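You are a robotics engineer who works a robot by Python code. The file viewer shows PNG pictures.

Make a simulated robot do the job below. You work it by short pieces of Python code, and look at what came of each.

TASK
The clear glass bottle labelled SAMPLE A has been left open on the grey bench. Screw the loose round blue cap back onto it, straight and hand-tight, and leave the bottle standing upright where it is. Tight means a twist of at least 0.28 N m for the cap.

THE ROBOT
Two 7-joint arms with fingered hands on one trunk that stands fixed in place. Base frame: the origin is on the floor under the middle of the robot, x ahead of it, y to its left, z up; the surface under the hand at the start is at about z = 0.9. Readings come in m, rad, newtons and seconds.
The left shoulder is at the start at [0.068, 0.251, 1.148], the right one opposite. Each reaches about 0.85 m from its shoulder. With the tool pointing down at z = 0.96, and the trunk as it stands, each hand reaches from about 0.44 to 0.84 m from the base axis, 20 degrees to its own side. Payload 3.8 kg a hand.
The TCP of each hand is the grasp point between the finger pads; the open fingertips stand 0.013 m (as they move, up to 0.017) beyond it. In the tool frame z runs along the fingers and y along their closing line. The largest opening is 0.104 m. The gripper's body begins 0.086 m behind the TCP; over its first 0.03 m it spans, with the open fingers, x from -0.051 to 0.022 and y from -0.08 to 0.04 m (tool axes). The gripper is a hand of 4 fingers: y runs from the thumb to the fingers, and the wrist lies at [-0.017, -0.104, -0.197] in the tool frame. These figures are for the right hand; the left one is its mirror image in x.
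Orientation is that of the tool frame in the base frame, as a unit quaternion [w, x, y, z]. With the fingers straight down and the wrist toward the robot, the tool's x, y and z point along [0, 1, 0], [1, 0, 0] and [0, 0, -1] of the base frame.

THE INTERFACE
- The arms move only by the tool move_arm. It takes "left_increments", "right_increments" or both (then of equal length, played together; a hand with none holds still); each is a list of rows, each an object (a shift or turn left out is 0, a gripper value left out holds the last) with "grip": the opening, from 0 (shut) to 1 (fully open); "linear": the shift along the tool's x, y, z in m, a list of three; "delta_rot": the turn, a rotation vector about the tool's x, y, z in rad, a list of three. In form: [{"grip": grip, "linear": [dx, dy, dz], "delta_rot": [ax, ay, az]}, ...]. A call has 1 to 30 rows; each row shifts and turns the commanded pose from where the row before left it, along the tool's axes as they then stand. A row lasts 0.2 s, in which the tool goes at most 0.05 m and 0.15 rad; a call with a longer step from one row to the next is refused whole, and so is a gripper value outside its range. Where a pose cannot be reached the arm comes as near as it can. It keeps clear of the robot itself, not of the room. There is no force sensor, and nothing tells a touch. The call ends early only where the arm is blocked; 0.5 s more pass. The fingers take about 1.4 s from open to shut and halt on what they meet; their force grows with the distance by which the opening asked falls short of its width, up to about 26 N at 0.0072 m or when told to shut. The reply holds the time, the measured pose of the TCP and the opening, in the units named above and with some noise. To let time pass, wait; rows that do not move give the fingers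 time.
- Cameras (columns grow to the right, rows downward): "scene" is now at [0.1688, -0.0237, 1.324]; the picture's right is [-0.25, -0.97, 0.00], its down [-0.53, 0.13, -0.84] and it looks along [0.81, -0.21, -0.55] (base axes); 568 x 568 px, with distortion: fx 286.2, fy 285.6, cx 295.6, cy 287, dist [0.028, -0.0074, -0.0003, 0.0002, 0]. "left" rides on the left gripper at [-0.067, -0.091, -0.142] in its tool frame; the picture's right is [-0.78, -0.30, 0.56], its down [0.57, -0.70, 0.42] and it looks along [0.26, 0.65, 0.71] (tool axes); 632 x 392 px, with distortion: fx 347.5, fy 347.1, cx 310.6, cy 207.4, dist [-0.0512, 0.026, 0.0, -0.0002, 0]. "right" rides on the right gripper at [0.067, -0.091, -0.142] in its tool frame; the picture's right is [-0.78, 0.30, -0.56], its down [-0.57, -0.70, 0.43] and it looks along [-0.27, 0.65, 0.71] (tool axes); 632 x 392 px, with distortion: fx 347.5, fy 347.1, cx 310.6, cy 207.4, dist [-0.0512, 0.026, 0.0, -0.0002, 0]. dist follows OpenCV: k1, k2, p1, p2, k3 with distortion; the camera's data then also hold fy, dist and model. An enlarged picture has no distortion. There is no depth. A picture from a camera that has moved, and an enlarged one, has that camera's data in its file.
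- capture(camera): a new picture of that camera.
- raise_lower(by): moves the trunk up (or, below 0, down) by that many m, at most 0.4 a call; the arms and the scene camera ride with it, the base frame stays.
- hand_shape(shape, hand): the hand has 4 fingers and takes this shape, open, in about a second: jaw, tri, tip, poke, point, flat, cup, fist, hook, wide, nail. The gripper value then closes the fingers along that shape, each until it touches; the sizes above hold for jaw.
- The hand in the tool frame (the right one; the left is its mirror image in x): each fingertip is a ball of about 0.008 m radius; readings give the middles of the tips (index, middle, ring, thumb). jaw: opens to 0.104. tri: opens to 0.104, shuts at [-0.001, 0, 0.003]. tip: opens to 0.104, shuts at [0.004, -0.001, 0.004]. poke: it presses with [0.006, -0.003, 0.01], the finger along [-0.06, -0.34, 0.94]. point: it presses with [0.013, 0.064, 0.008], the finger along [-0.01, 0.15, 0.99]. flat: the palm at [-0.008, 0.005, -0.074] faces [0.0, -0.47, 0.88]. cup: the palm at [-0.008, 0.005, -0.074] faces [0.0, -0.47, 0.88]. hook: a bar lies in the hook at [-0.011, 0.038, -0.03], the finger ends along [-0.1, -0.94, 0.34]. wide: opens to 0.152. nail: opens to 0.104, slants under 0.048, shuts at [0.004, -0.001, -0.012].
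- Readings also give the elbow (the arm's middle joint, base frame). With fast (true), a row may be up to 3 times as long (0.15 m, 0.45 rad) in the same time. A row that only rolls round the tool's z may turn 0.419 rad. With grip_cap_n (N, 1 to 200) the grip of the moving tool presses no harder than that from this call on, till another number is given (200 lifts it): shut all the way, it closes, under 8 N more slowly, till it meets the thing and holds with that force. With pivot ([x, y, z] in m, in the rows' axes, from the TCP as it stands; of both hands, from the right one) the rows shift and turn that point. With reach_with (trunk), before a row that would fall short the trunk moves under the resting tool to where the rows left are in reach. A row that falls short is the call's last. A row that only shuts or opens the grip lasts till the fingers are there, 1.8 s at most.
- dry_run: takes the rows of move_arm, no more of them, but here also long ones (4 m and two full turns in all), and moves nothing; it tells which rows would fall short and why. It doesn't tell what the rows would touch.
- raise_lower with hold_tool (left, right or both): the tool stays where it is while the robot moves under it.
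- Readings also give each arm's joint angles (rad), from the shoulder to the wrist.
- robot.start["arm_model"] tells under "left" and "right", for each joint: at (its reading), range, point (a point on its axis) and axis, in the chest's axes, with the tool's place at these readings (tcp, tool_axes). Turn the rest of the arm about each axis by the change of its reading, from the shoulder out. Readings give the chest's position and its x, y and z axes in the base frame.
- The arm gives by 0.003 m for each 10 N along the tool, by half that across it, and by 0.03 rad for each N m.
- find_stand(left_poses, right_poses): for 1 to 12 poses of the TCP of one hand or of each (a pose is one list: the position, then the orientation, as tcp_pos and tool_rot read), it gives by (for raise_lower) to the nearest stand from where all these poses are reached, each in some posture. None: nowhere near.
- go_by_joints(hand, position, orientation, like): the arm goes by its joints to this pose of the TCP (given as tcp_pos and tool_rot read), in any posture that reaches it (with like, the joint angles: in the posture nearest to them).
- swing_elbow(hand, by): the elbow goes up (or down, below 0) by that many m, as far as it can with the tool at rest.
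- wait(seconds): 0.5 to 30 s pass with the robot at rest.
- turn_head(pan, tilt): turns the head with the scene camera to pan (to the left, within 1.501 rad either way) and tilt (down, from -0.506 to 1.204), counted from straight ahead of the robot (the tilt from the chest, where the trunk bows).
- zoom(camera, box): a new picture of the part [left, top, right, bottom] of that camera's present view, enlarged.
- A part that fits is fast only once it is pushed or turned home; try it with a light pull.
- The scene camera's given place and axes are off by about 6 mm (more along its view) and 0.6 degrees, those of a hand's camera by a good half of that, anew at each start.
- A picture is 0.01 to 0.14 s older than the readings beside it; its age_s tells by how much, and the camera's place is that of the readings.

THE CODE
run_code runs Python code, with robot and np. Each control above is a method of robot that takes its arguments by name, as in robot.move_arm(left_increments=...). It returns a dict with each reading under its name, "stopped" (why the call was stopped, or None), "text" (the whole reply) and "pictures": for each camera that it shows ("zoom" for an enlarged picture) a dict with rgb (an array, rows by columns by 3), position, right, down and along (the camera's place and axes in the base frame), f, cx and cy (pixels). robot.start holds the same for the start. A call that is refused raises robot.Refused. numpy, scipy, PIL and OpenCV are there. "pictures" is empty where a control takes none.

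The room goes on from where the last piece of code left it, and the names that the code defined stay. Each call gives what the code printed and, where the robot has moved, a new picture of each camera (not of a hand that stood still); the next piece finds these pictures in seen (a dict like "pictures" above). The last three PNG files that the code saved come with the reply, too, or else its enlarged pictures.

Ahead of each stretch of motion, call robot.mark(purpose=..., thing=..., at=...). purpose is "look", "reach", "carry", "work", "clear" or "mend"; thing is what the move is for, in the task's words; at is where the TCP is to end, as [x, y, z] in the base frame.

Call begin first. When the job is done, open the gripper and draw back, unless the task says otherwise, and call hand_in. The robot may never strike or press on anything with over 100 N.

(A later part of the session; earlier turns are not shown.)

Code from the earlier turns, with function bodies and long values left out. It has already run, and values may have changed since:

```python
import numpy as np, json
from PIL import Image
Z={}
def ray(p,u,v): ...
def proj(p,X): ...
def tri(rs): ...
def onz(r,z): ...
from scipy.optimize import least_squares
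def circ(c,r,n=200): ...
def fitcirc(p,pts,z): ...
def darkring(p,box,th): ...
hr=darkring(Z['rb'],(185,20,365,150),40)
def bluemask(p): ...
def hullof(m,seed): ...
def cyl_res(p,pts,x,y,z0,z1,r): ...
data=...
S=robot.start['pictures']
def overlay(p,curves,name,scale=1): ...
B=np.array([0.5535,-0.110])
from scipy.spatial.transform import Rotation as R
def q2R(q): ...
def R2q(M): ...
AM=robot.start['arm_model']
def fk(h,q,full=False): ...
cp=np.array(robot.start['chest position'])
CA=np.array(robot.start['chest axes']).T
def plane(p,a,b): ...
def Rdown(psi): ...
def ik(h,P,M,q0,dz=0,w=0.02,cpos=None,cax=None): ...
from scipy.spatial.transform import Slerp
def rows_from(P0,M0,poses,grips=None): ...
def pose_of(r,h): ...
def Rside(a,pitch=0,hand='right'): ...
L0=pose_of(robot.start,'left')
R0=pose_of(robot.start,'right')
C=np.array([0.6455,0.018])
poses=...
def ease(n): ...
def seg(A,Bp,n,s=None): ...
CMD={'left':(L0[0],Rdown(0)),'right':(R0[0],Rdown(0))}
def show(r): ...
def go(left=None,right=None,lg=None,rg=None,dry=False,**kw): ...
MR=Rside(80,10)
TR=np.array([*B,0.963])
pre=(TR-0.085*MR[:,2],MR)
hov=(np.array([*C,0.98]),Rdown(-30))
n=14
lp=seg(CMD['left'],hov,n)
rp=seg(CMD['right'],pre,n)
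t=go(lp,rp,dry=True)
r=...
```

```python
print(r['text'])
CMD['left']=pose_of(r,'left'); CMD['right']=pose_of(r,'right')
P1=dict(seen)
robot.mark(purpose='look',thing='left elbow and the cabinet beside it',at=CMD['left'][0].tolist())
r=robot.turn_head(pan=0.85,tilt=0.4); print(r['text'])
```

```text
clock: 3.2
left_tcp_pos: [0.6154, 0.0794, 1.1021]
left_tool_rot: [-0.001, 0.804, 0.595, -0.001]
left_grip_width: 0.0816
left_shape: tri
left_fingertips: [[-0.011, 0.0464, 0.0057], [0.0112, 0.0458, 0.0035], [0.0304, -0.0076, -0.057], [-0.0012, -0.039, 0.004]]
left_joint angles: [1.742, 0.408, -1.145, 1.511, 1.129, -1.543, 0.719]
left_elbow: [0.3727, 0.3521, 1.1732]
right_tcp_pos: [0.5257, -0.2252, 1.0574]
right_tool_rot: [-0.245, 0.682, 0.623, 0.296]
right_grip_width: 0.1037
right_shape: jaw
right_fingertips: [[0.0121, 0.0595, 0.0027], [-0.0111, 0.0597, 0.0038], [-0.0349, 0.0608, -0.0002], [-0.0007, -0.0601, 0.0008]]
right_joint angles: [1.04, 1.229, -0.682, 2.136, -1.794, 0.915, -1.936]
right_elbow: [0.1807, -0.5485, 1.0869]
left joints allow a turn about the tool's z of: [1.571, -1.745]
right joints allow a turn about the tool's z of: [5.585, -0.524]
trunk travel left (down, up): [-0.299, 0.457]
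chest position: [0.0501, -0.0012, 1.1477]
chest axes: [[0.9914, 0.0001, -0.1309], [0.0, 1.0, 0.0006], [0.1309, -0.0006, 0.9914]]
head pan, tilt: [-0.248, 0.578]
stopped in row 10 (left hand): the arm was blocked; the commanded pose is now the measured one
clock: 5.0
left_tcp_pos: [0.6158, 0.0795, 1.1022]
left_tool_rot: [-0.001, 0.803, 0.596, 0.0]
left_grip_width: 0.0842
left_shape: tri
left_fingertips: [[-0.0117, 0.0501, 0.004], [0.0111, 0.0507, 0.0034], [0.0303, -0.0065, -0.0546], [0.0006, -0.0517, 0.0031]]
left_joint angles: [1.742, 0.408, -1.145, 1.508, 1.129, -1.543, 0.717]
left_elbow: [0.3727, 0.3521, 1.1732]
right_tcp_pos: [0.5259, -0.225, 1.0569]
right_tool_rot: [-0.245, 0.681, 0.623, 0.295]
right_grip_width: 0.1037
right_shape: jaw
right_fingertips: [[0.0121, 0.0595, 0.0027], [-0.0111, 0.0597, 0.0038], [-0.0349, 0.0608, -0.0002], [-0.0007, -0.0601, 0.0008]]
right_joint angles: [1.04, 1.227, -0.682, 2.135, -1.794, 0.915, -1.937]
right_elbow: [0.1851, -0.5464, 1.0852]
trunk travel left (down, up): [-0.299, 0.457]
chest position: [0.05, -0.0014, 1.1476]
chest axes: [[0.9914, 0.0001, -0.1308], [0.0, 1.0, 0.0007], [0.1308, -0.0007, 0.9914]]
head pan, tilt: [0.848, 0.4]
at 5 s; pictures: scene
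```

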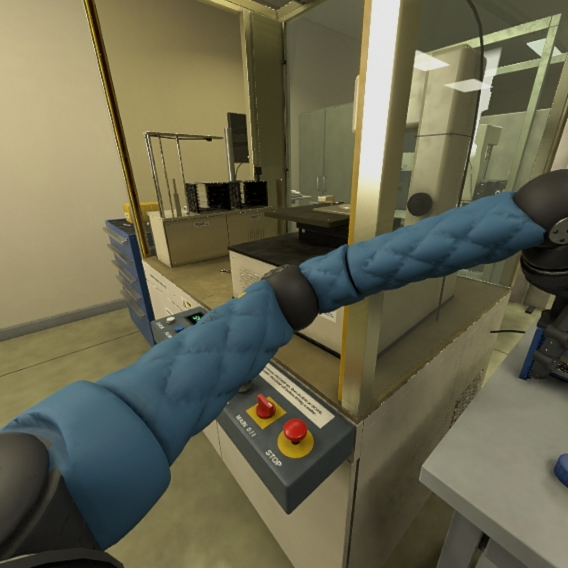

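```python
P2=dict(seen); s2=P2['scene']; print({a:b for a,b in s2.items() if a!='rgb'})
def armpts(r,h):
    c=np.array(r['chest position']);A=np.array(r['chest axes']).T
    return fk(h,r[h+'_joint angles'],True)[2]@A.T+c
ap=armpts(r,'left'); print(ap.round(3)); print(proj(s2,ap).round(0))
for z in [0.8,0.85,0.9,0.95]:
    print(z,'corner',onz(ray(s2,357,424),z).round(3),'post L',onz(ray(s2,338,402),z).round(3),'post R',onz(ray(s2,374,405),z).round(3),'far',onz(ray(s2,511,289),z).round(3),'frontL',onz(ray(s2,143,262),z).round(3),'stop',onz(ray(s2,295,430),z).round(3))
print('bench corner',onz(ray(s2,421,467),0.903))
print('far corner', tri([ray(s2,511,289),ray(S['left'],257,99),ray(S['scene'],146,224)]))
print('near corner', tri([ray(s2,357,424),ray(S['scene'],34,437)]))
zz=robot.zoom(camera='scene',box=[250,180,450,380])
```

```text
{'position': array([0.1395, 0.0726, 1.3409]), 'right': array([ 0.7496, -0.6619, -0.0014]), 'down': array([-0.2585, -0.2908, -0.9212]), 'along': array([ 0.6093,  0.6909, -0.3891]), 'f': 286.2, 'cx': 295.6, 'cy': 287.0, 'fy': 285.6, 'dist': array([ 0.028 , -0.0074, -0.0003,  0.0002,  0.    ]), 'model': 'radial', 'age_s': 0.128}
[[0.065 0.181 1.146]
 [0.065 0.25  1.146]
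 [0.154 0.288 1.15 ]
 [0.371 0.353 1.172]
 [0.436 0.289 1.213]
 [0.516 0.125 1.3  ]
 [0.548 0.116 1.256]]
[[-47. 737.]
 [-35. 568.]
 [131. 423.]
 [287. 297.]
 [355. 271.]
 [552. 209.]
 [555. 249.]]
0.8 corner [0.561 0.341 0.8  ] post L [0.579 0.413 0.8  ] post R [0.638 0.348 0.8  ] far [1.727 0.342 0.8  ] frontL [0.552 1.943 0.8  ] stop [0.445 0.422 0.8  ]
0.85 corner [0.522 0.316 0.85 ] post L [0.538 0.381 0.85 ] post R [0.592 0.323 0.85 ] far [1.58  0.317 0.85 ] frontL [0.513 1.77  0.85 ] stop [0.417 0.39  0.85 ]
0.9 corner [0.483 0.292 0.9  ] post L [0.498 0.35  0.9  ] post R [0.546 0.297 0.9  ] far [1.433 0.292 0.9  ] frontL [0.475 1.597 0.9  ] stop [0.389 0.357 0.9  ]
0.95 corner [0.444 0.267 0.95 ] post L [0.457 0.318 0.95 ] post R [0.5   0.272 0.95 ] far [1.287 0.267 0.95 ] frontL [0.437 1.425 0.95 ] stop [0.36  0.325 0.95 ]
bench corner [0.49086333 0.17444107 0.903     ]
far corner (array([1.37869636, 0.2854687 , 0.91137295]), [np.float64(0.0072639347895049906), np.float64(0.004472012996514792), np.float64(0.007490850450137155)])
near corner (array([0.49764336, 0.29830956, 0.88976674]), [np.float64(0.005070409174883167), np.float64(0.005070409174883267)])
at 5 s; pictures: 022_zoom.png
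```

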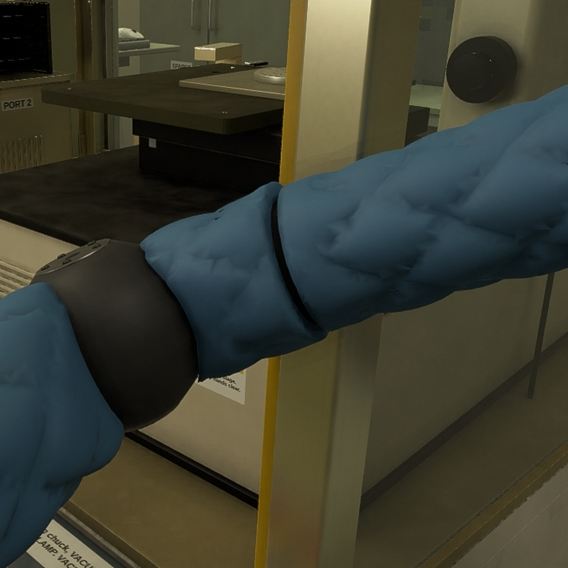

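```python
corner=np.array([0.48,0.29])
def clear(pts):
    P=np.r_[[pts[3]*(1-u)+pts[4]*u for u in np.linspace(0,1,8)],[pts[4]*(1-u)+pts[5]*u for u in np.linspace(0,1,15)]]
    d=np.maximum(corner-P[:,:2],0); return np.linalg.norm(d,axis=1).min()
print('now',clear(ap),'start',clear(armpts(robot.start,'left')))
cp=np.array(r['chest position']);CA=np.array(r['chest axes']).T
def ik_el(h,P,M,q0,ez):
    Pc=CA.T@(np.array(P)-cp); Mc=CA.T@M
    rg=np.array(AM[h]['range']); lo,hi=rg[:,0]+0.01,rg[:,1]-0.01
    q0=np.clip(q0,lo+1e-4,hi-1e-4)
    def f(q):
        p,m,pts=fk(h,q,True); return np.r_[(p-Pc)*10,R.from_matrix(m@Mc.T).as_rotvec()*2,1.0*((CA@pts[3]+cp)[2]-ez)]
    s=least_squares(f,q0,bounds=(lo,hi),max_nfev=80)
    return s.x,np.linalg.norm(s.fun[:6]),fk(h,s.x,True)[2]@CA.T+cp
qL=np.array(r['left_joint angles'])
for name,P,M in [('now',*CMD['left']),('hover-10',[*C,0.98],Rdown(-10)),('grasp-30',[*C,0.925],Rdown(-30)),('grasp-10',[*C,0.925],Rdown(-10)),('grasp0',[*C,0.925],Rdown(0)),('b30',[*B,1.03],Rdown(30)),('b-50',[*B,1.03],Rdown(-50)),('b-80',[*B,1.03],Rdown(-80)),('b-110',[*B,1.03],Rdown(-110))]:
    print(name); q=qL
    for ez in [1.25,1.2,1.17,1.14,1.11,1.08,1.05]:
        q,e,pts=ik_el('left',P,M,q,ez)
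        print('  ',ez,q.round(2),round(e,3),pts[3].round(3),'clear',round(clear(pts),3))
```

```text
now 0.040655049030044944 start 0.05517235015403615
now
   1.25 [ 2.05  0.46 -1.62  1.49  1.43 -1.24  0.79] 0.0 [0.349 0.366 1.25 ] clear 0.047
   1.2 [ 1.85  0.44 -1.32  1.49  1.25 -1.43  0.75] 0.0 [0.365 0.361 1.2  ] clear 0.04
   1.17 [ 1.74  0.4  -1.14  1.49  1.13 -1.54  0.7 ] 0.0 [0.372 0.351 1.17 ] clear 0.039
   1.14 [ 1.62  0.34 -0.96  1.49  0.99 -1.65  0.64] 0.0 [0.378 0.335 1.14 ] clear 0.041
   1.11 [ 1.52  0.25 -0.77  1.49  0.83 -1.77  0.55] 0.0 [0.381 0.311 1.11 ] clear 0.048
   1.08 [ 1.41  0.12 -0.56  1.49  0.62 -1.89  0.41] 0.0 [0.381 0.274 1.08 ] clear 0.07
   1.05 [ 1.32 -0.1  -0.27  1.49  0.26 -2.    0.16] 0.001 [0.373 0.21  1.053] clear 0.116
hover-10
   1.25 [ 2.07  0.19 -2.05  1.36  1.43 -0.91  1.13] 0.0 [0.37  0.284 1.25 ] clear 0.079
   1.2 [ 1.88  0.25 -1.76  1.36  1.22 -1.11  1.07] 0.0 [0.38  0.301 1.2  ] clear 0.063
   1.17 [ 1.77  0.26 -1.59  1.36  1.11 -1.21  1.02] 0.0 [0.384 0.304 1.17 ] clear 0.059
   1.14 [ 1.67  0.25 -1.42  1.36  0.99 -1.31  0.96] 0.0 [0.385 0.302 1.14 ] clear 0.06
   1.11 [ 1.56  0.23 -1.25  1.36  0.87 -1.4   0.89] 0.0 [0.384 0.295 1.11 ] clear 0.064
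   1.08 [ 1.45  0.18 -1.08  1.36  0.73 -1.49  0.8 ] 0.0 [0.38  0.283 1.08 ] clear 0.074
   1.05 [ 1.34  0.11 -0.89  1.36  0.57 -1.58  0.69] 0.0 [0.374 0.263 1.05 ] clear 0.09
grasp-30
   1.25 [ 2.09  0.14 -2.32  1.33  1.75 -0.49  0.67] 0.0 [0.371 0.274 1.25 ] clear 0.075
   1.2 [ 1.91  0.26 -1.99  1.33  1.46 -0.72  0.69] 0.0 [0.379 0.307 1.2  ] clear 0.051
   1.17 [ 1.8   0.3  -1.81  1.33  1.33 -0.84  0.66] 0.0 [0.381 0.317 1.17 ] clear 0.044
   1.14 [ 1.68  0.31 -1.63  1.33  1.22 -0.95  0.61] 0.0 [0.381 0.321 1.14 ] clear 0.041
   1.11 [ 1.57  0.31 -1.45  1.33  1.11 -1.06  0.56] 0.0 [0.379 0.32  1.11 ] clear 0.043
   1.08 [ 1.46  0.29 -1.27  1.33  0.99 -1.16  0.49] 0.0 [0.376 0.314 1.08 ] clear 0.048
   1.05 [ 1.35  0.24 -1.08  1.33  0.87 -1.26  0.41] 0.0 [0.37  0.302 1.05 ] clear 0.059
grasp-10
   1.25 [ 2.08  0.1  -2.27  1.36  1.45 -0.71  1.25] 0.0 [0.372 0.26  1.25 ] clear 0.093
   1.2 [ 1.9   0.21 -1.97  1.36  1.23 -0.94  1.18] 0.0 [0.382 0.29  1.2  ] clear 0.068
   1.17 [ 1.79  0.24 -1.8   1.36  1.12 -1.05  1.13] 0.0 [0.384 0.3   1.17 ] clear 0.061
   1.14 [ 1.68  0.26 -1.63  1.36  1.02 -1.15  1.06] 0.0 [0.384 0.304 1.14 ] clear 0.059
   1.11 [ 1.57  0.26 -1.46  1.36  0.91 -1.24  0.99] 0.0 [0.383 0.303 1.11 ] clear 0.061
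   1.08 [ 1.46  0.24 -1.29  1.36  0.79 -1.33  0.91] 0.0 [0.379 0.297 1.08 ] clear 0.066
   1.05 [ 1.35  0.19 -1.11  1.36  0.67 -1.41  0.82] 0.0 [0.372 0.286 1.05 ] clear 0.077
grasp0
   1.25 [ 2.08  0.06 -2.27  1.34  1.43 -0.83  1.44] 0.0 [0.372 0.245 1.25 ] clear 0.105
   1.2 [ 1.9   0.17 -1.96  1.34  1.2  -1.05  1.36] 0.0 [0.383 0.277 1.2  ] clear 0.079
   1.17 [ 1.79  0.2  -1.79  1.34  1.08 -1.16  1.31] 0.0 [0.386 0.286 1.17 ] clear 0.071
   1.14 [ 1.68  0.22 -1.63  1.34  0.96 -1.26  1.24] 0.0 [0.386 0.29  1.14 ] clear 0.069
   1.11 [ 1.58  0.21 -1.46  1.34  0.85 -1.35  1.17] 0.0 [0.385 0.289 1.11 ] clear 0.07
   1.08 [ 1.47  0.19 -1.29  1.34  0.72 -1.43  1.09] 0.0 [0.38  0.284 1.08 ] clear 0.076
   1.05 [ 1.36  0.15 -1.12  1.34  0.58 -1.51  0.99] 0.0 [0.374 0.272 1.05 ] clear 0.087
b30
   1.25 [ 2.07 -0.29 -1.82  1.08  1.44 -1.62  1.84] 0.0 [0.348 0.131 1.25 ] clear 0.207
   1.2 [ 1.87 -0.27 -1.53  1.08  1.09 -1.82  1.78] 0.0 [0.364 0.136 1.2  ] clear 0.193
   1.17 [ 1.76 -0.28 -1.36  1.08  0.88 -1.92  1.71] 0.0 [0.366 0.132 1.17 ] clear 0.195
   1.14 [ 1.65 -0.31 -1.21  1.08  0.66 -2.    1.62] 0.0 [0.364 0.125 1.142] clear 0.202
   1.11 [ 1.65 -0.31 -1.2   1.08  0.66 -2.    1.62] 0.006 [0.364 0.125 1.141] clear 0.202
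   1.08 [ 1.64 -0.31 -1.2   1.08  0.65 -2.    1.61] 0.011 [0.364 0.125 1.14 ] clear 0.202
   1.05 [ 1.64 -0.31 -1.19  1.08  0.64 -2.    1.61] 0.016 [0.364 0.125 1.139] clear 0.202
b-50
   1.25 [ 2.05  0.09 -1.8   1.38  1.68 -0.86  0.47] 0.0 [0.372 0.251 1.25 ] clear 0.111
   1.2 [ 1.86  0.11 -1.54  1.38  1.45 -1.06  0.46] 0.0 [0.384 0.256 1.2  ] clear 0.098
   1.17 [ 1.76  0.1  -1.39  1.38  1.33 -1.17  0.44] 0.0 [0.388 0.253 1.17 ] clear 0.097
   1.14 [ 1.65  0.07 -1.24  1.38  1.21 -1.28  0.4 ] 0.0 [0.389 0.245 1.14 ] clear 0.101
   1.11 [ 1.54  0.03 -1.09  1.38  1.08 -1.39  0.35] 0.0 [0.387 0.232 1.11 ] clear 0.11
   1.08 [ 1.44 -0.04 -0.92  1.38  0.93 -1.51  0.28] 0.0 [0.38  0.213 1.08 ] clear 0.126
   1.05 [ 1.32 -0.15 -0.73  1.38  0.73 -1.63  0.16] 0.0 [0.367 0.183 1.05 ] clear 0.156
b-80
   1.25 [ 2.06  0.04 -1.91  1.13  2.34 -0.86 -0.52] 0.0 [0.371 0.233 1.25 ] clear 0.115
   1.2 [ 1.87  0.07 -1.58  1.13  1.95 -1.04 -0.38] 0.0 [0.384 0.242 1.2  ] clear 0.101
   1.17 [ 1.76  0.06 -1.39  1.13  1.75 -1.15 -0.34] 0.0 [0.388 0.24  1.17 ] clear 0.1
   1.14 [ 1.65  0.03 -1.19  1.13  1.56 -1.27 -0.33] 0.0 [0.388 0.231 1.14 ] clear 0.106
   1.11 [ 1.53 -0.03 -0.99  1.13  1.36 -1.41 -0.34] 0.0 [0.385 0.215 1.11 ] clear 0.119
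   1.08 [ 1.42 -0.13 -0.74  1.13  1.13 -1.56 -0.4 ] 0.0 [0.376 0.189 1.08 ] clear 0.144
   1.05 [ 1.28 -0.37 -0.32  1.13  0.66 -1.79 -0.58] 0.0 [0.349 0.126 1.05 ] clear 0.208
b-110
   1.25 [ 2.02 -0.19 -2.1   0.64  2.85 -1.29 -1.31] 0.004 [0.366 0.163 1.23 ] clear 0.166
   1.2 [ 1.88 -0.15 -1.67  0.63  2.37 -1.37 -1.18] 0.0 [0.375 0.171 1.2  ] clear 0.154
   1.17 [ 1.75 -0.17 -1.27  0.63  1.94 -1.49 -1.1 ] 0.0 [0.378 0.168 1.17 ] clear 0.155
   1.14 [ 1.61 -0.25 -0.8   0.63  1.44 -1.66 -1.08] 0.0 [0.373 0.151 1.14 ] clear 0.173
   1.11 [ 1.52 -0.39 -0.28  0.64  0.88 -1.83 -1.15] 0.004 [0.36  0.119 1.121] clear 0.206
   1.08 [ 1.51 -0.39 -0.27  0.66  0.88 -1.83 -1.14] 0.012 [0.36  0.12  1.118] clear 0.206
   1.05 [ 1.5  -0.39 -0.27  0.67  0.87 -1.84 -1.14] 0.021 [0.36  0.12  1.115] clear 0.206
at 5 s; pictures: none, as the robot has not moved
```

```python
zl=robot.zoom(camera='left',box=[395,215,495,315])['pictures']['zoom']
zr=robot.zoom(camera='right',box=[110,205,290,385])['pictures']['zoom']
h2=hullof(bluemask(zl),(316,195))
for z0 in [0.895,0.9,0.905,0.91]:
    out=[]
    for p,h in [data[1],data[2],(zl,h2)]:
        s=least_squares(lambda q:cyl_res(p,h[::3],q[0],q[1],z0,z0+q[2],q[3]),[0.645,0.018,0.024,0.024],diff_step=1e-3,x_scale=0.01)
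        out.append(s.x.round(4))
    print(z0,*out)
def bez(P,s):
    P=[np.array(p,float) for p in P]
    while len(P)>1: P=[a*(1-s)+b*s for a,b in zip(P[:-1],P[1:])]
    return P[0]
p0=CMD['left'][0]; psi0=np.degrees(np.arctan2(CMD['left'][1][1,1],CMD['left'][1][0,1])); print(psi0)
n=10
lp=[(bez([p0,[0.610,0.03,1.095],[0.6455,0.018,1.05],[0.6455,0.018,0.975]],s),Rdown(psi0+(-4-psi0)*min(1,s*1.8))) for s in ease(n)]
for p,m in lp:
    cl=[]
    for ez in [1.2,1.17,1.14,1.11]:
        q,e,pts=ik_el('left',p,m,qL,ez); cl.append(round(clear(pts),3))
    print(p.round(3),cl)
```

```text
0.895 [0.6537 0.024  0.0237 0.0233] [0.6479 0.0147 0.0238 0.0238] [0.6478 0.019  0.0233 0.0241]
0.9 [0.6508 0.0212 0.0234 0.023 ] [0.6462 0.0155 0.0236 0.0236] [0.6458 0.0193 0.023  0.0238]
0.905 [0.6478 0.0184 0.0231 0.0227] [0.6446 0.0162 0.0234 0.0234] [0.6438 0.0196 0.0226 0.0234]
0.91 [0.6449 0.0156 0.0228 0.0224] [0.643  0.0169 0.0231 0.0231] [0.6418 0.0199 0.0223 0.0231]
-16.993467507373726
[0.615 0.07  1.1  ] [np.float64(0.044), np.float64(0.042), np.float64(0.044), np.float64(0.054)]
[0.616 0.059 1.096] [np.float64(0.047), np.float64(0.046), np.float64(0.05), np.float64(0.062)]
[0.618 0.048 1.089] [np.float64(0.051), np.float64(0.051), np.float64(0.057), np.float64(0.069)]
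[0.623 0.038 1.078] [np.float64(0.057), np.float64(0.058), np.float64(0.063), np.float64(0.074)]
[0.628 0.03  1.064] [np.float64(0.062), np.float64(0.063), np.float64(0.067), np.float64(0.078)]
[0.635 0.024 1.046] [np.float64(0.065), np.float64(0.065), np.float64(0.069), np.float64(0.078)]
[0.64  0.021 1.027] [np.float64(0.067), np.float64(0.065), np.float64(0.068), np.float64(0.076)]
[0.643 0.019 1.007] [np.float64(0.067), np.float64(0.065), np.float64(0.067), np.float64(0.074)]
[0.645 0.018 0.989] [np.float64(0.068), np.float64(0.065), np.float64(0.066), np.float64(0.072)]
[0.646 0.018 0.975] [np.float64(0.069), np.float64(0.065), np.float64(0.065), np.float64(0.07)]
at 5 s; pictures: 023_zoom.png, 024_zoom.png
```

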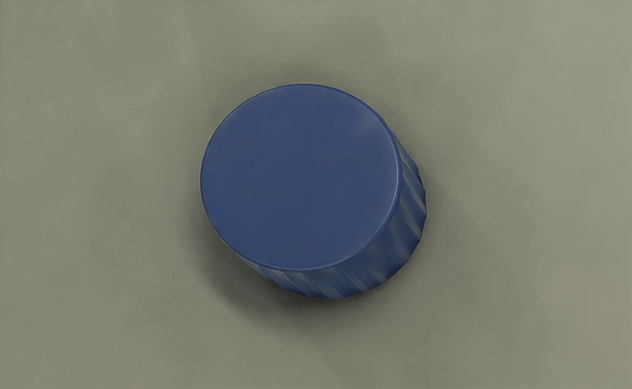

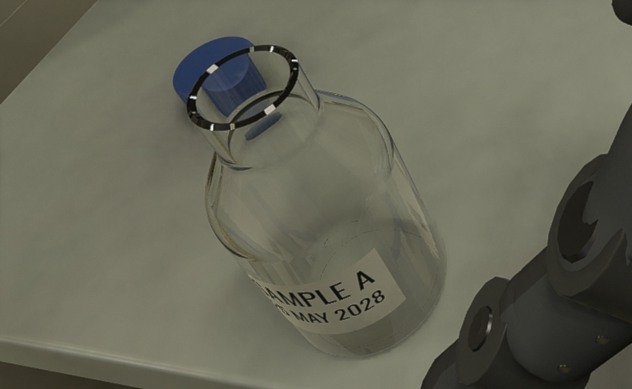

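```python
CMD['left']=pose_of(r,'left'); CMD['right']=pose_of(r,'right')
rp=seg(CMD['right'],pre,n)
t=go(lp,rp,dry=True)
if 'short' not in t:
    robot.mark(purpose='look',thing='blue cap and bottle',at=CMD['left'][0].tolist())
    robot.turn_head(pan=-0.15,tilt=0.62)
    robot.mark(purpose='reach',thing='blue cap',at=[*C,0.925])
    r=go(lp,rp,lg=list(np.linspace(0.8,0.75,n)))
    print('clear',clear(armpts(r,'left')))
```

```text
every row is in reach
left fingertips at the last pose, as now bent (base frame): [[0.694, 0.003, 0.972], [0.697, 0.025, 0.972], [0.641, 0.048, 1.03], [0.595, 0.022, 0.973]]
right fingertips at the last pose, as now bent (base frame): [[0.596, -0.198, 0.991], [0.597, -0.201, 0.968], [0.595, -0.209, 0.945], [0.478, -0.182, 0.979]]
stopped stopped in row 3 (left hand): the arm was blocked; the commanded pose is now the measured one t 8.3
left [0.6046 0.0662 1.0993] err [-40.9  48.2 124.3] rot err [-0.0056  0.003  -0.1996] w 0.0801 q [1.737, 0.398, -1.147, 1.567, 1.11, -1.573, 0.805]
   tips [[-0.0106, 0.0482, 0.0041], [0.0113, 0.0481, 0.0037], [0.0303, -0.0065, -0.0546], [-0.0008, -0.0481, 0.0036]] elbow [0.3788, 0.3499, 1.1695]
right [ 0.5268 -0.2253  1.0525] err [-12.2 -32.9  74.7] rot err [-0.5604  0.0413  0.0587] w 0.1037 q [0.99, 1.248, -0.674, 2.143, -1.791, 0.834, -1.93]
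   tips [[0.0121, 0.0595, 0.0027], [-0.0111, 0.0597, 0.0038], [-0.0349, 0.0608, -0.0002], [-0.0007, -0.0601, 0.0008]] elbow [0.1752, -0.5499, 1.0856]
clear 0.045144182090094485
at 8 s; pictures: scene, right, left
```

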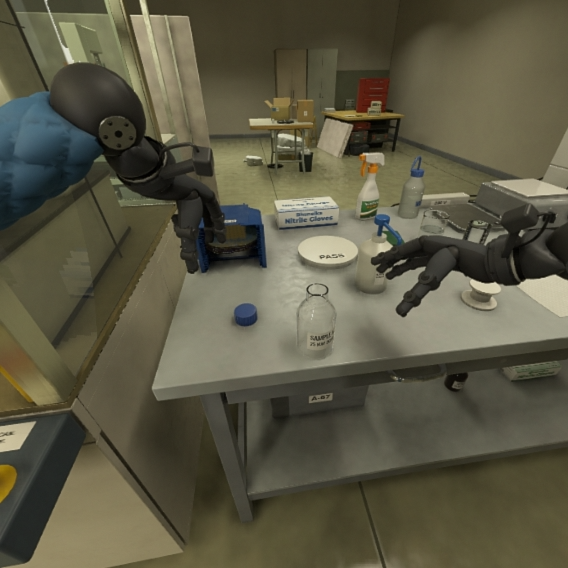

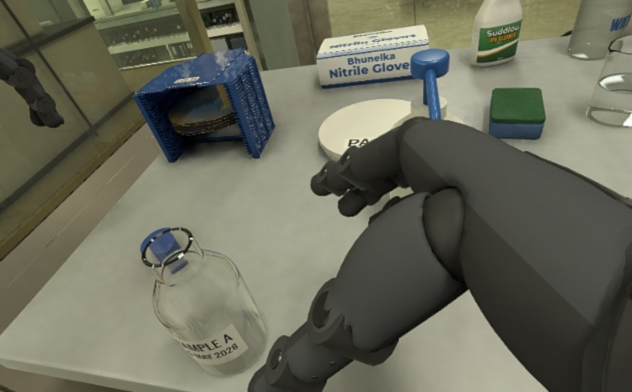

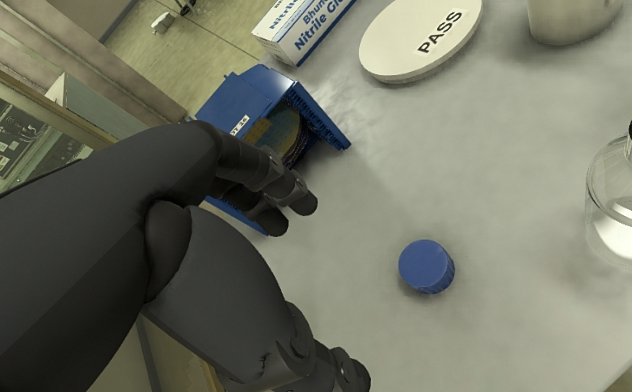

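```python
print(r['text']); r2=r
CMD['left']=pose_of(r,'left'); CMD['right']=pose_of(r,'right')
ap2=armpts(r,'left'); print(ap2.round(3)); print(ap.round(3))
c=np.array(r['chest position']);A=np.array(r['chest axes']).T
print('fk tcp',c+A@fk('left',r['left_joint angles'])[0])
for i in range(3):
    cc=robot.capture(camera='scene'); print(cc['text'])
P3=dict(seen)
print({a:b for a,b in P3['scene'].items() if a!='rgb'})
Image.fromarray(s2['rgb']).resize((1136,1136),Image.BICUBIC).save('a.png')
```

```text
clock: 8.3
left_tcp_pos: [0.6046, 0.0662, 1.0993]
left_tool_rot: [0.001, 0.796, 0.606, -0.003]
left_grip_width: 0.0801
left_shape: tri
left_fingertips: [[-0.0106, 0.0482, 0.0041], [0.0113, 0.0481, 0.0037], [0.0303, -0.0065, -0.0546], [-0.0008, -0.0481, 0.0036]]
left_joint angles: [1.737, 0.398, -1.147, 1.567, 1.11, -1.573, 0.805]
left_elbow: [0.3788, 0.3499, 1.1695]
right_tcp_pos: [0.5268, -0.2253, 1.0525]
right_tool_rot: [-0.259, 0.674, 0.618, 0.313]
right_grip_width: 0.1037
right_shape: jaw
right_fingertips: [[0.0121, 0.0595, 0.0027], [-0.0111, 0.0597, 0.0038], [-0.0349, 0.0608, -0.0002], [-0.0007, -0.0601, 0.0008]]
right_joint angles: [0.99, 1.248, -0.674, 2.143, -1.791, 0.834, -1.93]
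right_elbow: [0.1752, -0.5499, 1.0856]
left joints allow a turn about the tool's z of: [1.745, -1.745]
right joints allow a turn about the tool's z of: [5.76, -0.524]
trunk travel left (down, up): [-0.299, 0.457]
chest position: [0.0528, -0.0012, 1.1491]
chest axes: [[0.9911, -0.0002, -0.133], [0.0003, 1.0, 0.0008], [0.133, -0.0009, 0.9911]]
head pan, tilt: [-0.15, 0.618]
stopped in row 3 (left hand): the arm was blocked; the commanded pose is now the measured one
[[0.068 0.181 1.148]
 [0.068 0.25  1.148]
 [0.157 0.287 1.151]
 [0.375 0.35  1.171]
 [0.435 0.282 1.212]
 [0.504 0.112 1.298]
 [0.536 0.103 1.254]]
[[0.065 0.181 1.146]
 [0.065 0.25  1.146]
 [0.154 0.288 1.15 ]
 [0.371 0.353 1.172]
 [0.436 0.289 1.213]
 [0.516 0.125 1.3  ]
 [0.548 0.116 1.256]]
fk tcp [0.60036214 0.06682178 1.10194201]
taken
taken
taken
{'position': array([ 0.1692, -0.015 ,  1.3195]), 'right': array([-1.503e-01, -9.886e-01, -3.000e-04]), 'down': array([-0.5758,  0.0878, -0.8129]), 'along': array([ 0.8037, -0.122 , -0.5824]), 'f': 286.2, 'cx': 295.6, 'cy': 287.0, 'fy': 285.6, 'dist': array([ 0.028 , -0.0074, -0.0003,  0.0002,  0.    ]), 'model': 'radial', 'age_s': 0.135}
at 8 s; pictures: a.png
```

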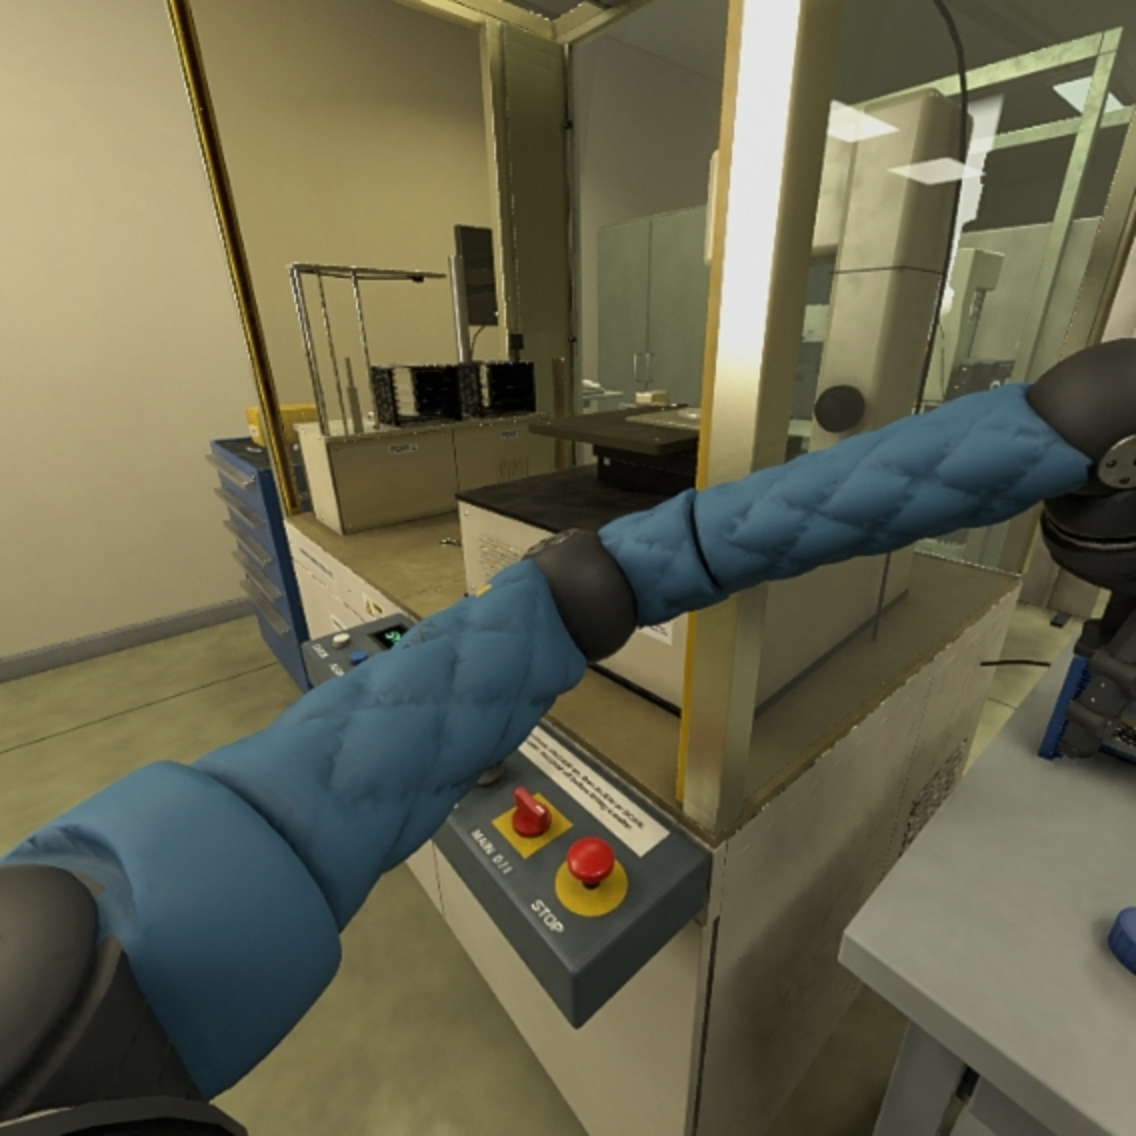

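```python
cp=np.array(r['chest position']);CA=np.array(r['chest axes']).T
def swivel(pts):
    s,e,w=pts[1],pts[3],pts[5]; n_=(w-s)/np.linalg.norm(w-s)
    dn=np.array([0,0,-1.]);dn-=n_*(dn@n_);dn/=np.linalg.norm(dn); lf=np.cross(n_,dn)
    return np.degrees(np.arctan2((e-s)@lf,(e-s)@dn))
print('swivel',swivel(armpts(robot.start,'left')),swivel(ap),swivel(ap2))
q=np.array(robot.start['left_joint angles'])
off=np.array([0.004,-0.0007,-0.003])
for p,m in seg(L0,(np.array([0.6154,0.0794,1.1021]),Rdown(-17)),10): q,e=ik('left',p-off,m,q)
print('min-norm would give',q.round(2),swivel(fk('left',q,True)[2]@CA.T+cp))
def ik_sw(P,M,q0,sw):
    Pc=CA.T@(np.array(P)-off-cp); Mc=CA.T@M
    rg=np.array(AM['left']['range']); lo,hi=rg[:,0]+0.01,rg[:,1]-0.01
    def f(q):
        p,m,pts=fk('left',q,True); return np.r_[(p-Pc)*10,R.from_matrix(m@Mc.T).as_rotvec()*2,0.003*(swivel(pts@CA.T+cp)-sw)]
    s=least_squares(f,np.clip(q0,lo+1e-4,hi-1e-4),bounds=(lo,hi),max_nfev=80)
    return s.x,np.linalg.norm(s.fun[:6]),fk('left',s.x,True)[2]@CA.T+cp
def clr(pts,cn):
    P=np.r_[[pts[3]*(1-u)+pts[4]*u for u in np.linspace(0,1,8)],[pts[4]*(1-u)+pts[5]*u for u in np.linspace(0,1,15)]]
    return np.linalg.norm(np.maximum(np.array(cn)-P[:,:2],0),axis=1).min()
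HY=[(0.48,0.29),(0.455,0.32),(0.47,0.30),(0.50,0.26)]
base=[clr(ap2,c_) for c_ in HY]; print(np.round(base,3),np.round([clr(ap,c_) for c_ in HY],3))
qL=np.array(r['left_joint angles']); sw0=swivel(ap2); p0=CMD['left'][0]
for name,P,psi,sws in [('now',p0,-15.4,[sw0]),('a',p0+[-0.01,-0.005,0],-15.4,[sw0]),('b',p0+[-0.01,0,0],-15.4,[sw0]),('c',p0+[-0.01,-0.01,0],-15.4,[sw0]),('d',p0+[-0.04,-0.025,0],-15.4,[sw0]),
   ('e',[0.56,0.03,1.06],-10,[sw0,60,40,20]),('f',[0.56,0.02,1.02],-10,[sw0,60,40,20,10]),('hov',[*C,0.98],-4,[sw0,60,40,30,20,10]),('grasp',[*C,0.925],-4,[sw0,60,40,30,20,10]),('b30',[*B,1.05],30,[sw0,60,40,20])]:
    q=qL
    for sw in sws:
        q,e,pts=ik_sw(P,Rdown(psi),q,sw)
        print(name,round(sw),q.round(2),round(e,3),pts[3].round(3),pts[4].round(3),np.round([clr(pts,c_)-b for c_,b in zip(HY,base)],3))
```

```text
swivel 59.51120688807552 71.8843075418287 72.3785043503752
min-norm would give [ 1.63  0.36 -0.96  1.52  1.   -1.66  0.66] 61.435234324721506
[0.045 0.041 0.04  0.052] [0.041 0.036 0.036 0.045]
now 72 [ 1.74  0.39 -1.15  1.56  1.11 -1.58  0.8 ] 0.0 [0.375 0.349 1.172] [0.435 0.281 1.213] [ 0.     0.001  0.    -0.   ]
a 72 [ 1.73  0.39 -1.14  1.6   1.11 -1.6   0.83] 0.0 [0.376 0.349 1.171] [0.432 0.278 1.213] [0.004 0.004 0.004 0.005]
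b 72 [ 1.73  0.41 -1.14  1.61  1.11 -1.6   0.83] 0.0 [0.374 0.353 1.17 ] [0.431 0.283 1.212] [0.003 0.001 0.003 0.004]
c 72 [ 1.74  0.38 -1.14  1.59  1.1  -1.6   0.84] 0.0 [0.377 0.344 1.171] [0.433 0.273 1.213] [0.004 0.006 0.006 0.006]
d 72 [ 1.73  0.37 -1.13  1.7   1.09 -1.66  0.93] 0.0 [0.378 0.341 1.168] [0.425 0.264 1.212] [0.015 0.014 0.018 0.02 ]
e 72 [ 1.65  0.34 -1.16  1.75  0.99 -1.69  1.07] 0.0 [0.382 0.331 1.144] [0.425 0.249 1.181] [0.022 0.019 0.024 0.023]
e 60 [ 1.51  0.26 -0.97  1.75  0.83 -1.83  0.96] 0.0 [0.383 0.309 1.102] [0.426 0.233 1.151] [0.029 0.027 0.031 0.026]
e 40 [ 1.32  0.1  -0.71  1.75  0.56 -2.    0.75] 0.001 [0.376 0.262 1.049] [0.421 0.199 1.111] [0.056 0.057 0.059 0.047]
e 20 [ 1.31  0.09 -0.7   1.75  0.55 -2.    0.74] 0.013 [0.375 0.261 1.046] [0.421 0.198 1.109] [0.057 0.059 0.06  0.048]
f 72 [ 1.58  0.33 -1.2   1.77  0.91 -1.65  1.1 ] 0.0 [0.381 0.328 1.121] [0.425 0.243 1.151] [0.025 0.021 0.026 0.024]
f 60 [ 1.43  0.26 -1.01  1.77  0.77 -1.78  0.98] 0.0 [0.379 0.307 1.078] [0.423 0.228 1.12 ] [0.034 0.032 0.036 0.03 ]
f 40 [ 1.23  0.09 -0.74  1.77  0.49 -1.95  0.75] 0.0 [0.366 0.259 1.02 ] [0.414 0.193 1.077] [0.066 0.068 0.069 0.057]
f 20 [ 1.14 -0.01 -0.62  1.77  0.32 -2.    0.6 ] 0.01 [0.354 0.229 0.997] [0.405 0.171 1.06 ] [0.09  0.096 0.095 0.078]
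f 10 [ 1.13 -0.02 -0.61  1.77  0.3  -2.    0.59] 0.02 [0.352 0.226 0.994] [0.404 0.169 1.058] [0.093 0.099 0.098 0.08 ]
hov 72 [ 1.56  0.22 -1.26  1.39  0.82 -1.48  1.01] 0.0 [0.387 0.292 1.112] [0.454 0.22  1.13 ] [0.022 0.029 0.027 0.009]
hov 60 [ 1.44  0.16 -1.06  1.39  0.67 -1.58  0.9 ] 0.0 [0.383 0.277 1.077] [0.451 0.208 1.103] [0.033 0.041 0.039 0.019]
hov 40 [ 1.26  0.03 -0.77  1.39  0.39 -1.69  0.7 ] 0.0 [0.37  0.24  1.031] [0.441 0.18  1.068] [0.064 0.076 0.071 0.047]
hov 30 [ 1.2  -0.05 -0.63  1.39  0.25 -1.73  0.59] 0.0 [0.361 0.217 1.013] [0.434 0.162 1.054] [0.085 0.099 0.093 0.066]
hov 20 [ 1.14 -0.14 -0.5   1.39  0.09 -1.75  0.48] 0.0 [0.35  0.191 1.   ] [0.426 0.143 1.044] [0.108 0.125 0.117 0.087]
hov 10 [ 1.09 -0.24 -0.37  1.39 -0.06 -1.75  0.36] 0.0 [0.339 0.164 0.992] [0.417 0.122 1.038] [0.133 0.152 0.142 0.109]
grasp 72 [ 1.47  0.23 -1.3   1.39  0.75 -1.4   1.04] 0.0 [0.382 0.294 1.082] [0.45  0.222 1.091] [0.024 0.03  0.029 0.011]
grasp 60 [ 1.34  0.18 -1.1   1.39  0.6  -1.49  0.93] 0.0 [0.375 0.281 1.048] [0.444 0.211 1.064] [0.036 0.044 0.041 0.022]
grasp 40 [ 1.17  0.05 -0.81  1.39  0.35 -1.6   0.72] 0.0 [0.357 0.246 1.001] [0.431 0.185 1.029] [0.068 0.079 0.074 0.05 ]
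grasp 30 [ 1.1  -0.03 -0.67  1.39  0.21 -1.63  0.61] 0.0 [0.346 0.223 0.984] [0.422 0.167 1.015] [0.088 0.102 0.096 0.069]
grasp 20 [ 1.03 -0.11 -0.54  1.39  0.07 -1.65  0.5 ] 0.0 [0.334 0.198 0.971] [0.413 0.148 1.005] [0.111 0.127 0.119 0.089]
grasp 10 [ 0.98 -0.21 -0.41  1.39 -0.07 -1.65  0.38] 0.0 [0.322 0.171 0.963] [0.404 0.127 0.999] [0.134 0.153 0.144 0.111]
b30 72 [ 1.74 -0.3  -1.26  1.09  0.79 -2.    1.66] 0.002 [0.368 0.129 1.169] [0.414 0.044 1.192] [0.151 0.17  0.16  0.134]
b30 60 [ 1.74 -0.3  -1.25  1.09  0.78 -2.    1.65] 0.009 [0.368 0.129 1.168] [0.414 0.044 1.192] [0.152 0.17  0.16  0.134]
b30 40 [ 1.73 -0.3  -1.24  1.09  0.77 -2.    1.65] 0.021 [0.368 0.128 1.166] [0.414 0.043 1.19 ] [0.152 0.17  0.16  0.134]
b30 20 [ 1.72 -0.3  -1.23  1.09  0.76 -2.    1.64] 0.033 [0.367 0.128 1.164] [0.415 0.043 1.189] [0.152 0.171 0.161 0.135]
at 8 s; pictures: none, as the robot has not moved
```

```python
n=7; psi0=-15.4
lp=[(bez([p0,p0+[-0.045,-0.028,0],[0.56,0.02,1.025]],s),Rdown(psi0+(-8-psi0)*s)) for s in ease(n)]
t=go(lp,dry=True)
robot.mark(purpose='mend',thing='left forearm off the cabinet post',at=[0.56,0.02,1.025])
r=go(lp)
print(r['chest position'])
a_=armpts(r,'left'); print(swivel(a_),np.round([clr(a_,c_)-b for c_,b in zip(HY,base)],3))
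if r['stopped'] is None:
    r=robot.swing_elbow(hand='left',by=-0.09); show(r); print(r['text'].splitlines()[-1])
    a_=armpts(r,'left'); print(swivel(a_),np.round([clr(a_,c_)-b for c_,b in zip(HY,base)],3))
```

```text
every row is in reach
left fingertips at the last pose, as now bent (base frame): [[0.605, 0.004, 1.021], [0.608, 0.026, 1.021], [0.556, 0.052, 1.079], [0.51, 0.028, 1.022]]
stopped None t 10.9
left [0.56   0.0205 1.0259] err [0.  0.5 0.9] rot err [-0.0028  0.0002  0.0024] w 0.0801 q [1.627, 0.333, -1.239, 1.77, 0.941, -1.653, 1.159]
   tips [[-0.0106, 0.0482, 0.0041], [0.0113, 0.0481, 0.0037], [0.0303, -0.0065, -0.0546], [-0.0008, -0.0481, 0.0036]] elbow [0.3818, 0.3288, 1.131]
right [ 0.5269 -0.2253  1.0522] err [ 0.1  0.  -0.3] rot err [0.0025 0.0011 0.0005] w 0.1037 q [0.99, 1.248, -0.674, 2.143, -1.791, 0.834, -1.93]
   tips [[0.0121, 0.0595, 0.0027], [-0.0111, 0.0597, 0.0038], [-0.0349, 0.0608, -0.0002], [-0.0007, -0.0601, 0.0008]] elbow [0.1755, -0.551, 1.0851]
[0.0527, -0.0013, 1.1491]
75.12859088568548 [0.026 0.021 0.027 0.025]
stopped None t 12.1
left [0.5599 0.0205 1.0256] err [-0.1  0.5  0.6] rot err [-0.0041  0.0017  0.0024] w 0.0801 q [1.333, 0.171, -0.866, 1.77, 0.621, -1.904, 0.902]
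   tips [[-0.0106, 0.0482, 0.0041], [0.0113, 0.0481, 0.0037], [0.0303, -0.0065, -0.0546], [-0.0008, -0.0481, 0.0036]] elbow [0.3755, 0.2815, 1.0452]
right [ 0.5269 -0.2252  1.052 ] err [ 0.1  0.1 -0.5] rot err [0.0025 0.0011 0.0005] w 0.1037 q [0.991, 1.248, -0.674, 2.143, -1.791, 0.836, -1.93]
   tips [[0.0121, 0.0595, 0.0027], [-0.0111, 0.0597, 0.0038], [-0.0349, 0.0608, -0.0002], [-0.0007, -0.0601, 0.0008]] elbow [0.1752, -0.5495, 1.0874]
head pan, tilt: [-0.15, 0.618]
49.75519257599185 [0.048 0.047 0.05  0.042]
at 12 s; pictures: scene, left
```

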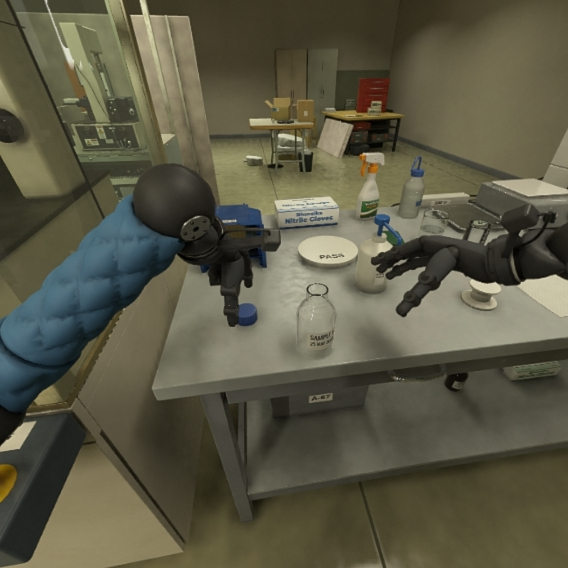

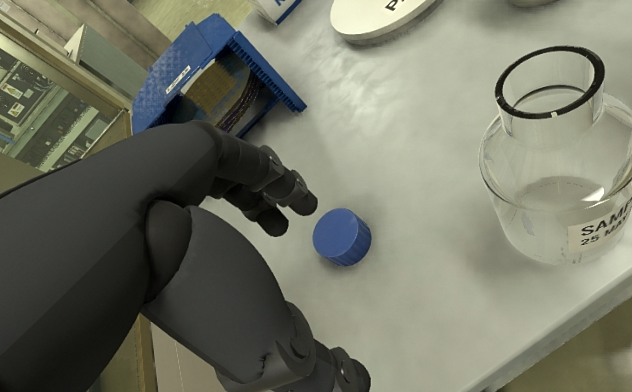

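```python
zl2=robot.zoom(camera='left',box=[295,190,395,290])['pictures']['zoom']
zlb=robot.zoom(camera='left',box=[470,35,630,135])['pictures']['zoom']
h3=hullof(bluemask(zl2),(316,195))
for z0 in [0.895,0.9,0.905,0.91]:
    out=[]
    for p,h in [data[2],(zl,h2),(zl2,h3)]:
        s=least_squares(lambda q:cyl_res(p,h[::3],q[0],q[1],z0,z0+q[2],q[3]),[0.645,0.018,0.024,0.024],diff_step=1e-3,x_scale=0.01)
        out.append(s.x.round(4))
    print(z0,*out)
hb=darkring(zlb,(0,0,631,388),42)
for z in [1.025,1.03,1.035]:
    print(z,fitcirc(zlb,hb,z),fitcirc(Z['rb'],hr,z))
```

```text
0.895 [0.6479 0.0147 0.0238 0.0238] [0.6478 0.019  0.0233 0.0241] [0.6506 0.0208 0.0252 0.0241]
0.9 [0.6462 0.0155 0.0236 0.0236] [0.6458 0.0193 0.023  0.0238] [0.6471 0.0199 0.0247 0.0237]
0.905 [0.6446 0.0162 0.0234 0.0234] [0.6438 0.0196 0.0226 0.0234] [0.6436 0.0189 0.0242 0.0232]
0.91 [0.643  0.0169 0.0231 0.0231] [0.6418 0.0199 0.0223 0.0231] [0.6401 0.0179 0.0238 0.0228]
1.025 (array([ 0.5549, -0.1207]), np.float64(0.0204), np.float64(0.00013)) (array([ 0.5575, -0.1074]), np.float64(0.0189), np.float64(4e-05))
1.03 (array([ 0.5515, -0.1176]), np.float64(0.0197), np.float64(0.00013)) (array([ 0.5549, -0.1091]), np.float64(0.0185), np.float64(4e-05))
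1.035 (array([ 0.5482, -0.1145]), np.float64(0.019), np.float64(0.00012)) (array([ 0.5524, -0.1109]), np.float64(0.0182), np.float64(4e-05))
at 12 s; pictures: 036_zoom.png, 037_zoom.png
```

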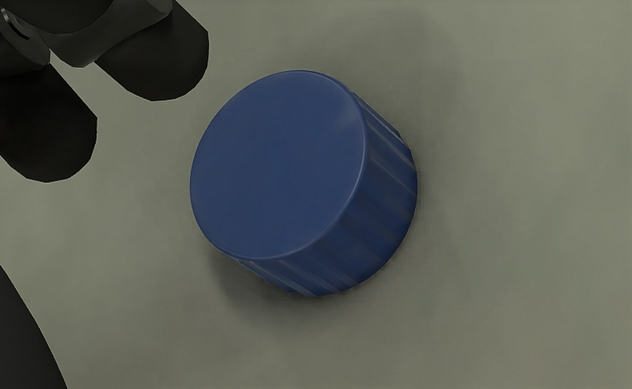

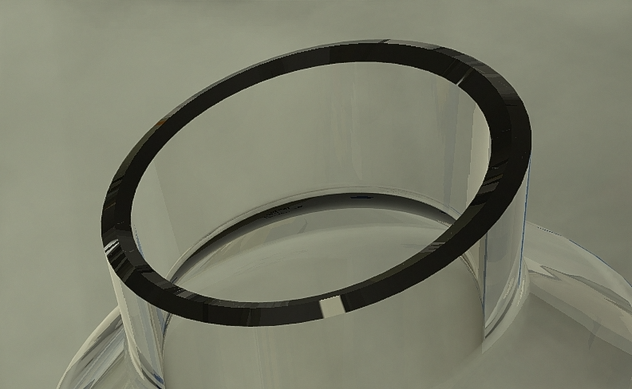

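```python
C=np.array([0.6445,0.019]); n=9
pl=CMD['left'][0]
lp=[(bez([pl,[0.635,0.019,1.01],[*C,0.968]],s),Rdown(-8+5*s)) for s in ease(n)]
rp=seg(CMD['right'],pre,n)
t=go(lp,rp,dry=True)
if 'short' not in t:
    robot.mark(purpose='reach',thing='blue cap',at=[*C,0.925])
    r=go(lp,rp)
    a_=armpts(r,'left'); print(swivel(a_),np.round([clr(a_,c_)-b for c_,b in zip(HY,base)],3))
```

```text
every row is in reach
left fingertips at the last pose, as now bent (base frame): [[0.691, 0.007, 0.964], [0.692, 0.029, 0.964], [0.638, 0.051, 1.022], [0.595, 0.023, 0.965]]
right fingertips at the last pose, as now bent (base frame): [[0.595, -0.196, 0.989], [0.596, -0.199, 0.966], [0.594, -0.207, 0.943], [0.477, -0.179, 0.978]]
stopped None t 14.7
left [0.6444 0.0198 0.9673] err [-0.1  0.8 -0.7] rot err [-0.0028  0.0001 -0.0014] w 0.0801 q [1.41, 0.173, -1.073, 1.405, 0.644, -1.567, 0.93]
   tips [[-0.0106, 0.0482, 0.0041], [0.0113, 0.0481, 0.0037], [0.0303, -0.0065, -0.0546], [-0.0008, -0.0481, 0.0036]] elbow [0.3795, 0.2802, 1.0716]
right [ 0.5386 -0.1925  0.9763] err [-0.4 -0.1 -1.5] rot err [0.001  0.004  0.0023] w 0.1037 q [0.602, 1.162, -0.761, 2.023, -1.571, 0.094, -2.114]
   tips [[0.0121, 0.0595, 0.0027], [-0.0111, 0.0597, 0.0038], [-0.0349, 0.0608, -0.0002], [-0.0007, -0.0601, 0.0008]] elbow [0.1538, -0.5373, 1.0272]
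60.04627914433213 [0.034 0.041 0.039 0.019]
at 15 s; pictures: scene, right, left
```

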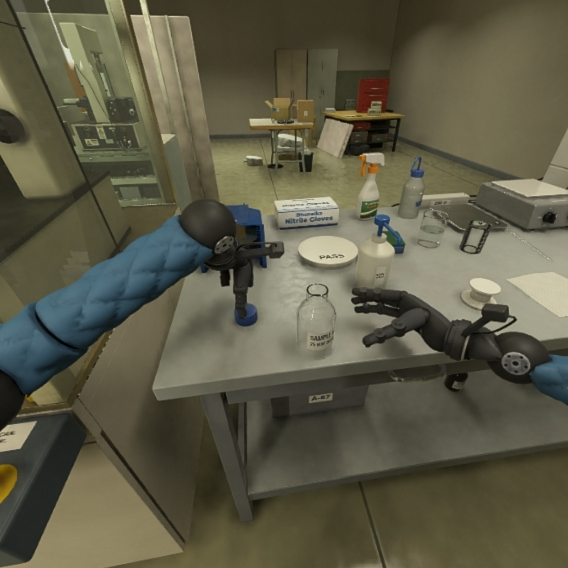

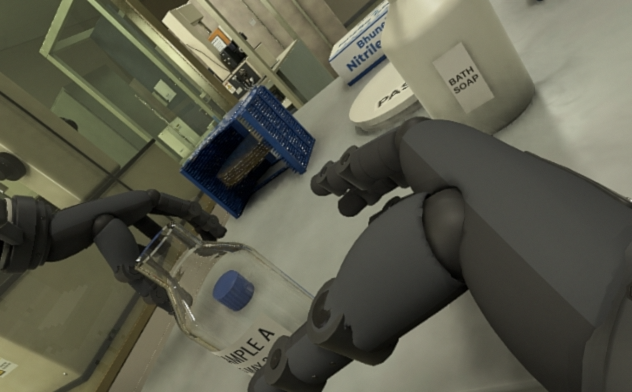

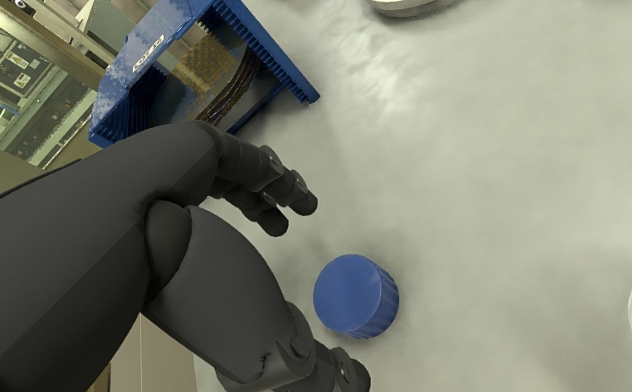

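```python
rA=r
zl3=robot.zoom(camera='left',box=[250,180,420,392])['pictures']['zoom']
zr3=robot.zoom(camera='right',box=[120,200,260,340])['pictures']['zoom']
zs3=robot.zoom(camera='scene',box=[270,272,365,367])['pictures']['zoom']
def tool2base(r,h,X):
    p,m=pose_of(r,h); return np.atleast_2d(X)@m.T+p
def ballcurve(p,c,rad=0.008):
    d=c-p['position'];d/=np.linalg.norm(d);a=np.cross(d,[0,0,1.]);a/=np.linalg.norm(a);b=np.cross(d,a)
    t=np.linspace(0,2*np.pi,120);return c+rad*(np.outer(np.cos(t),a)+np.outer(np.sin(t),b))
tips=tool2base(r,'left',r['left_fingertips'])
overlay(zl3,[ballcurve(zl3,t_) for t_ in tips]+[circ([*C,0.904],0.0233),circ([*C,0.9275],0.0233)],'a.png',2)
overlay(zr3,[circ([*B,1.033],0.0184),circ([*B,0.904],0.0345),circ([*B,0.984],0.0345)]+[ballcurve(zr3,t_) for t_ in tips],'b.png',2)
overlay(zs3,[circ([*B,1.033],0.0184),circ([*B,0.904],0.0345),circ([*B,0.984],0.0345)],'c.png',1.5)
```

```text
at 15 s; pictures: a.png, b.png, c.png
```

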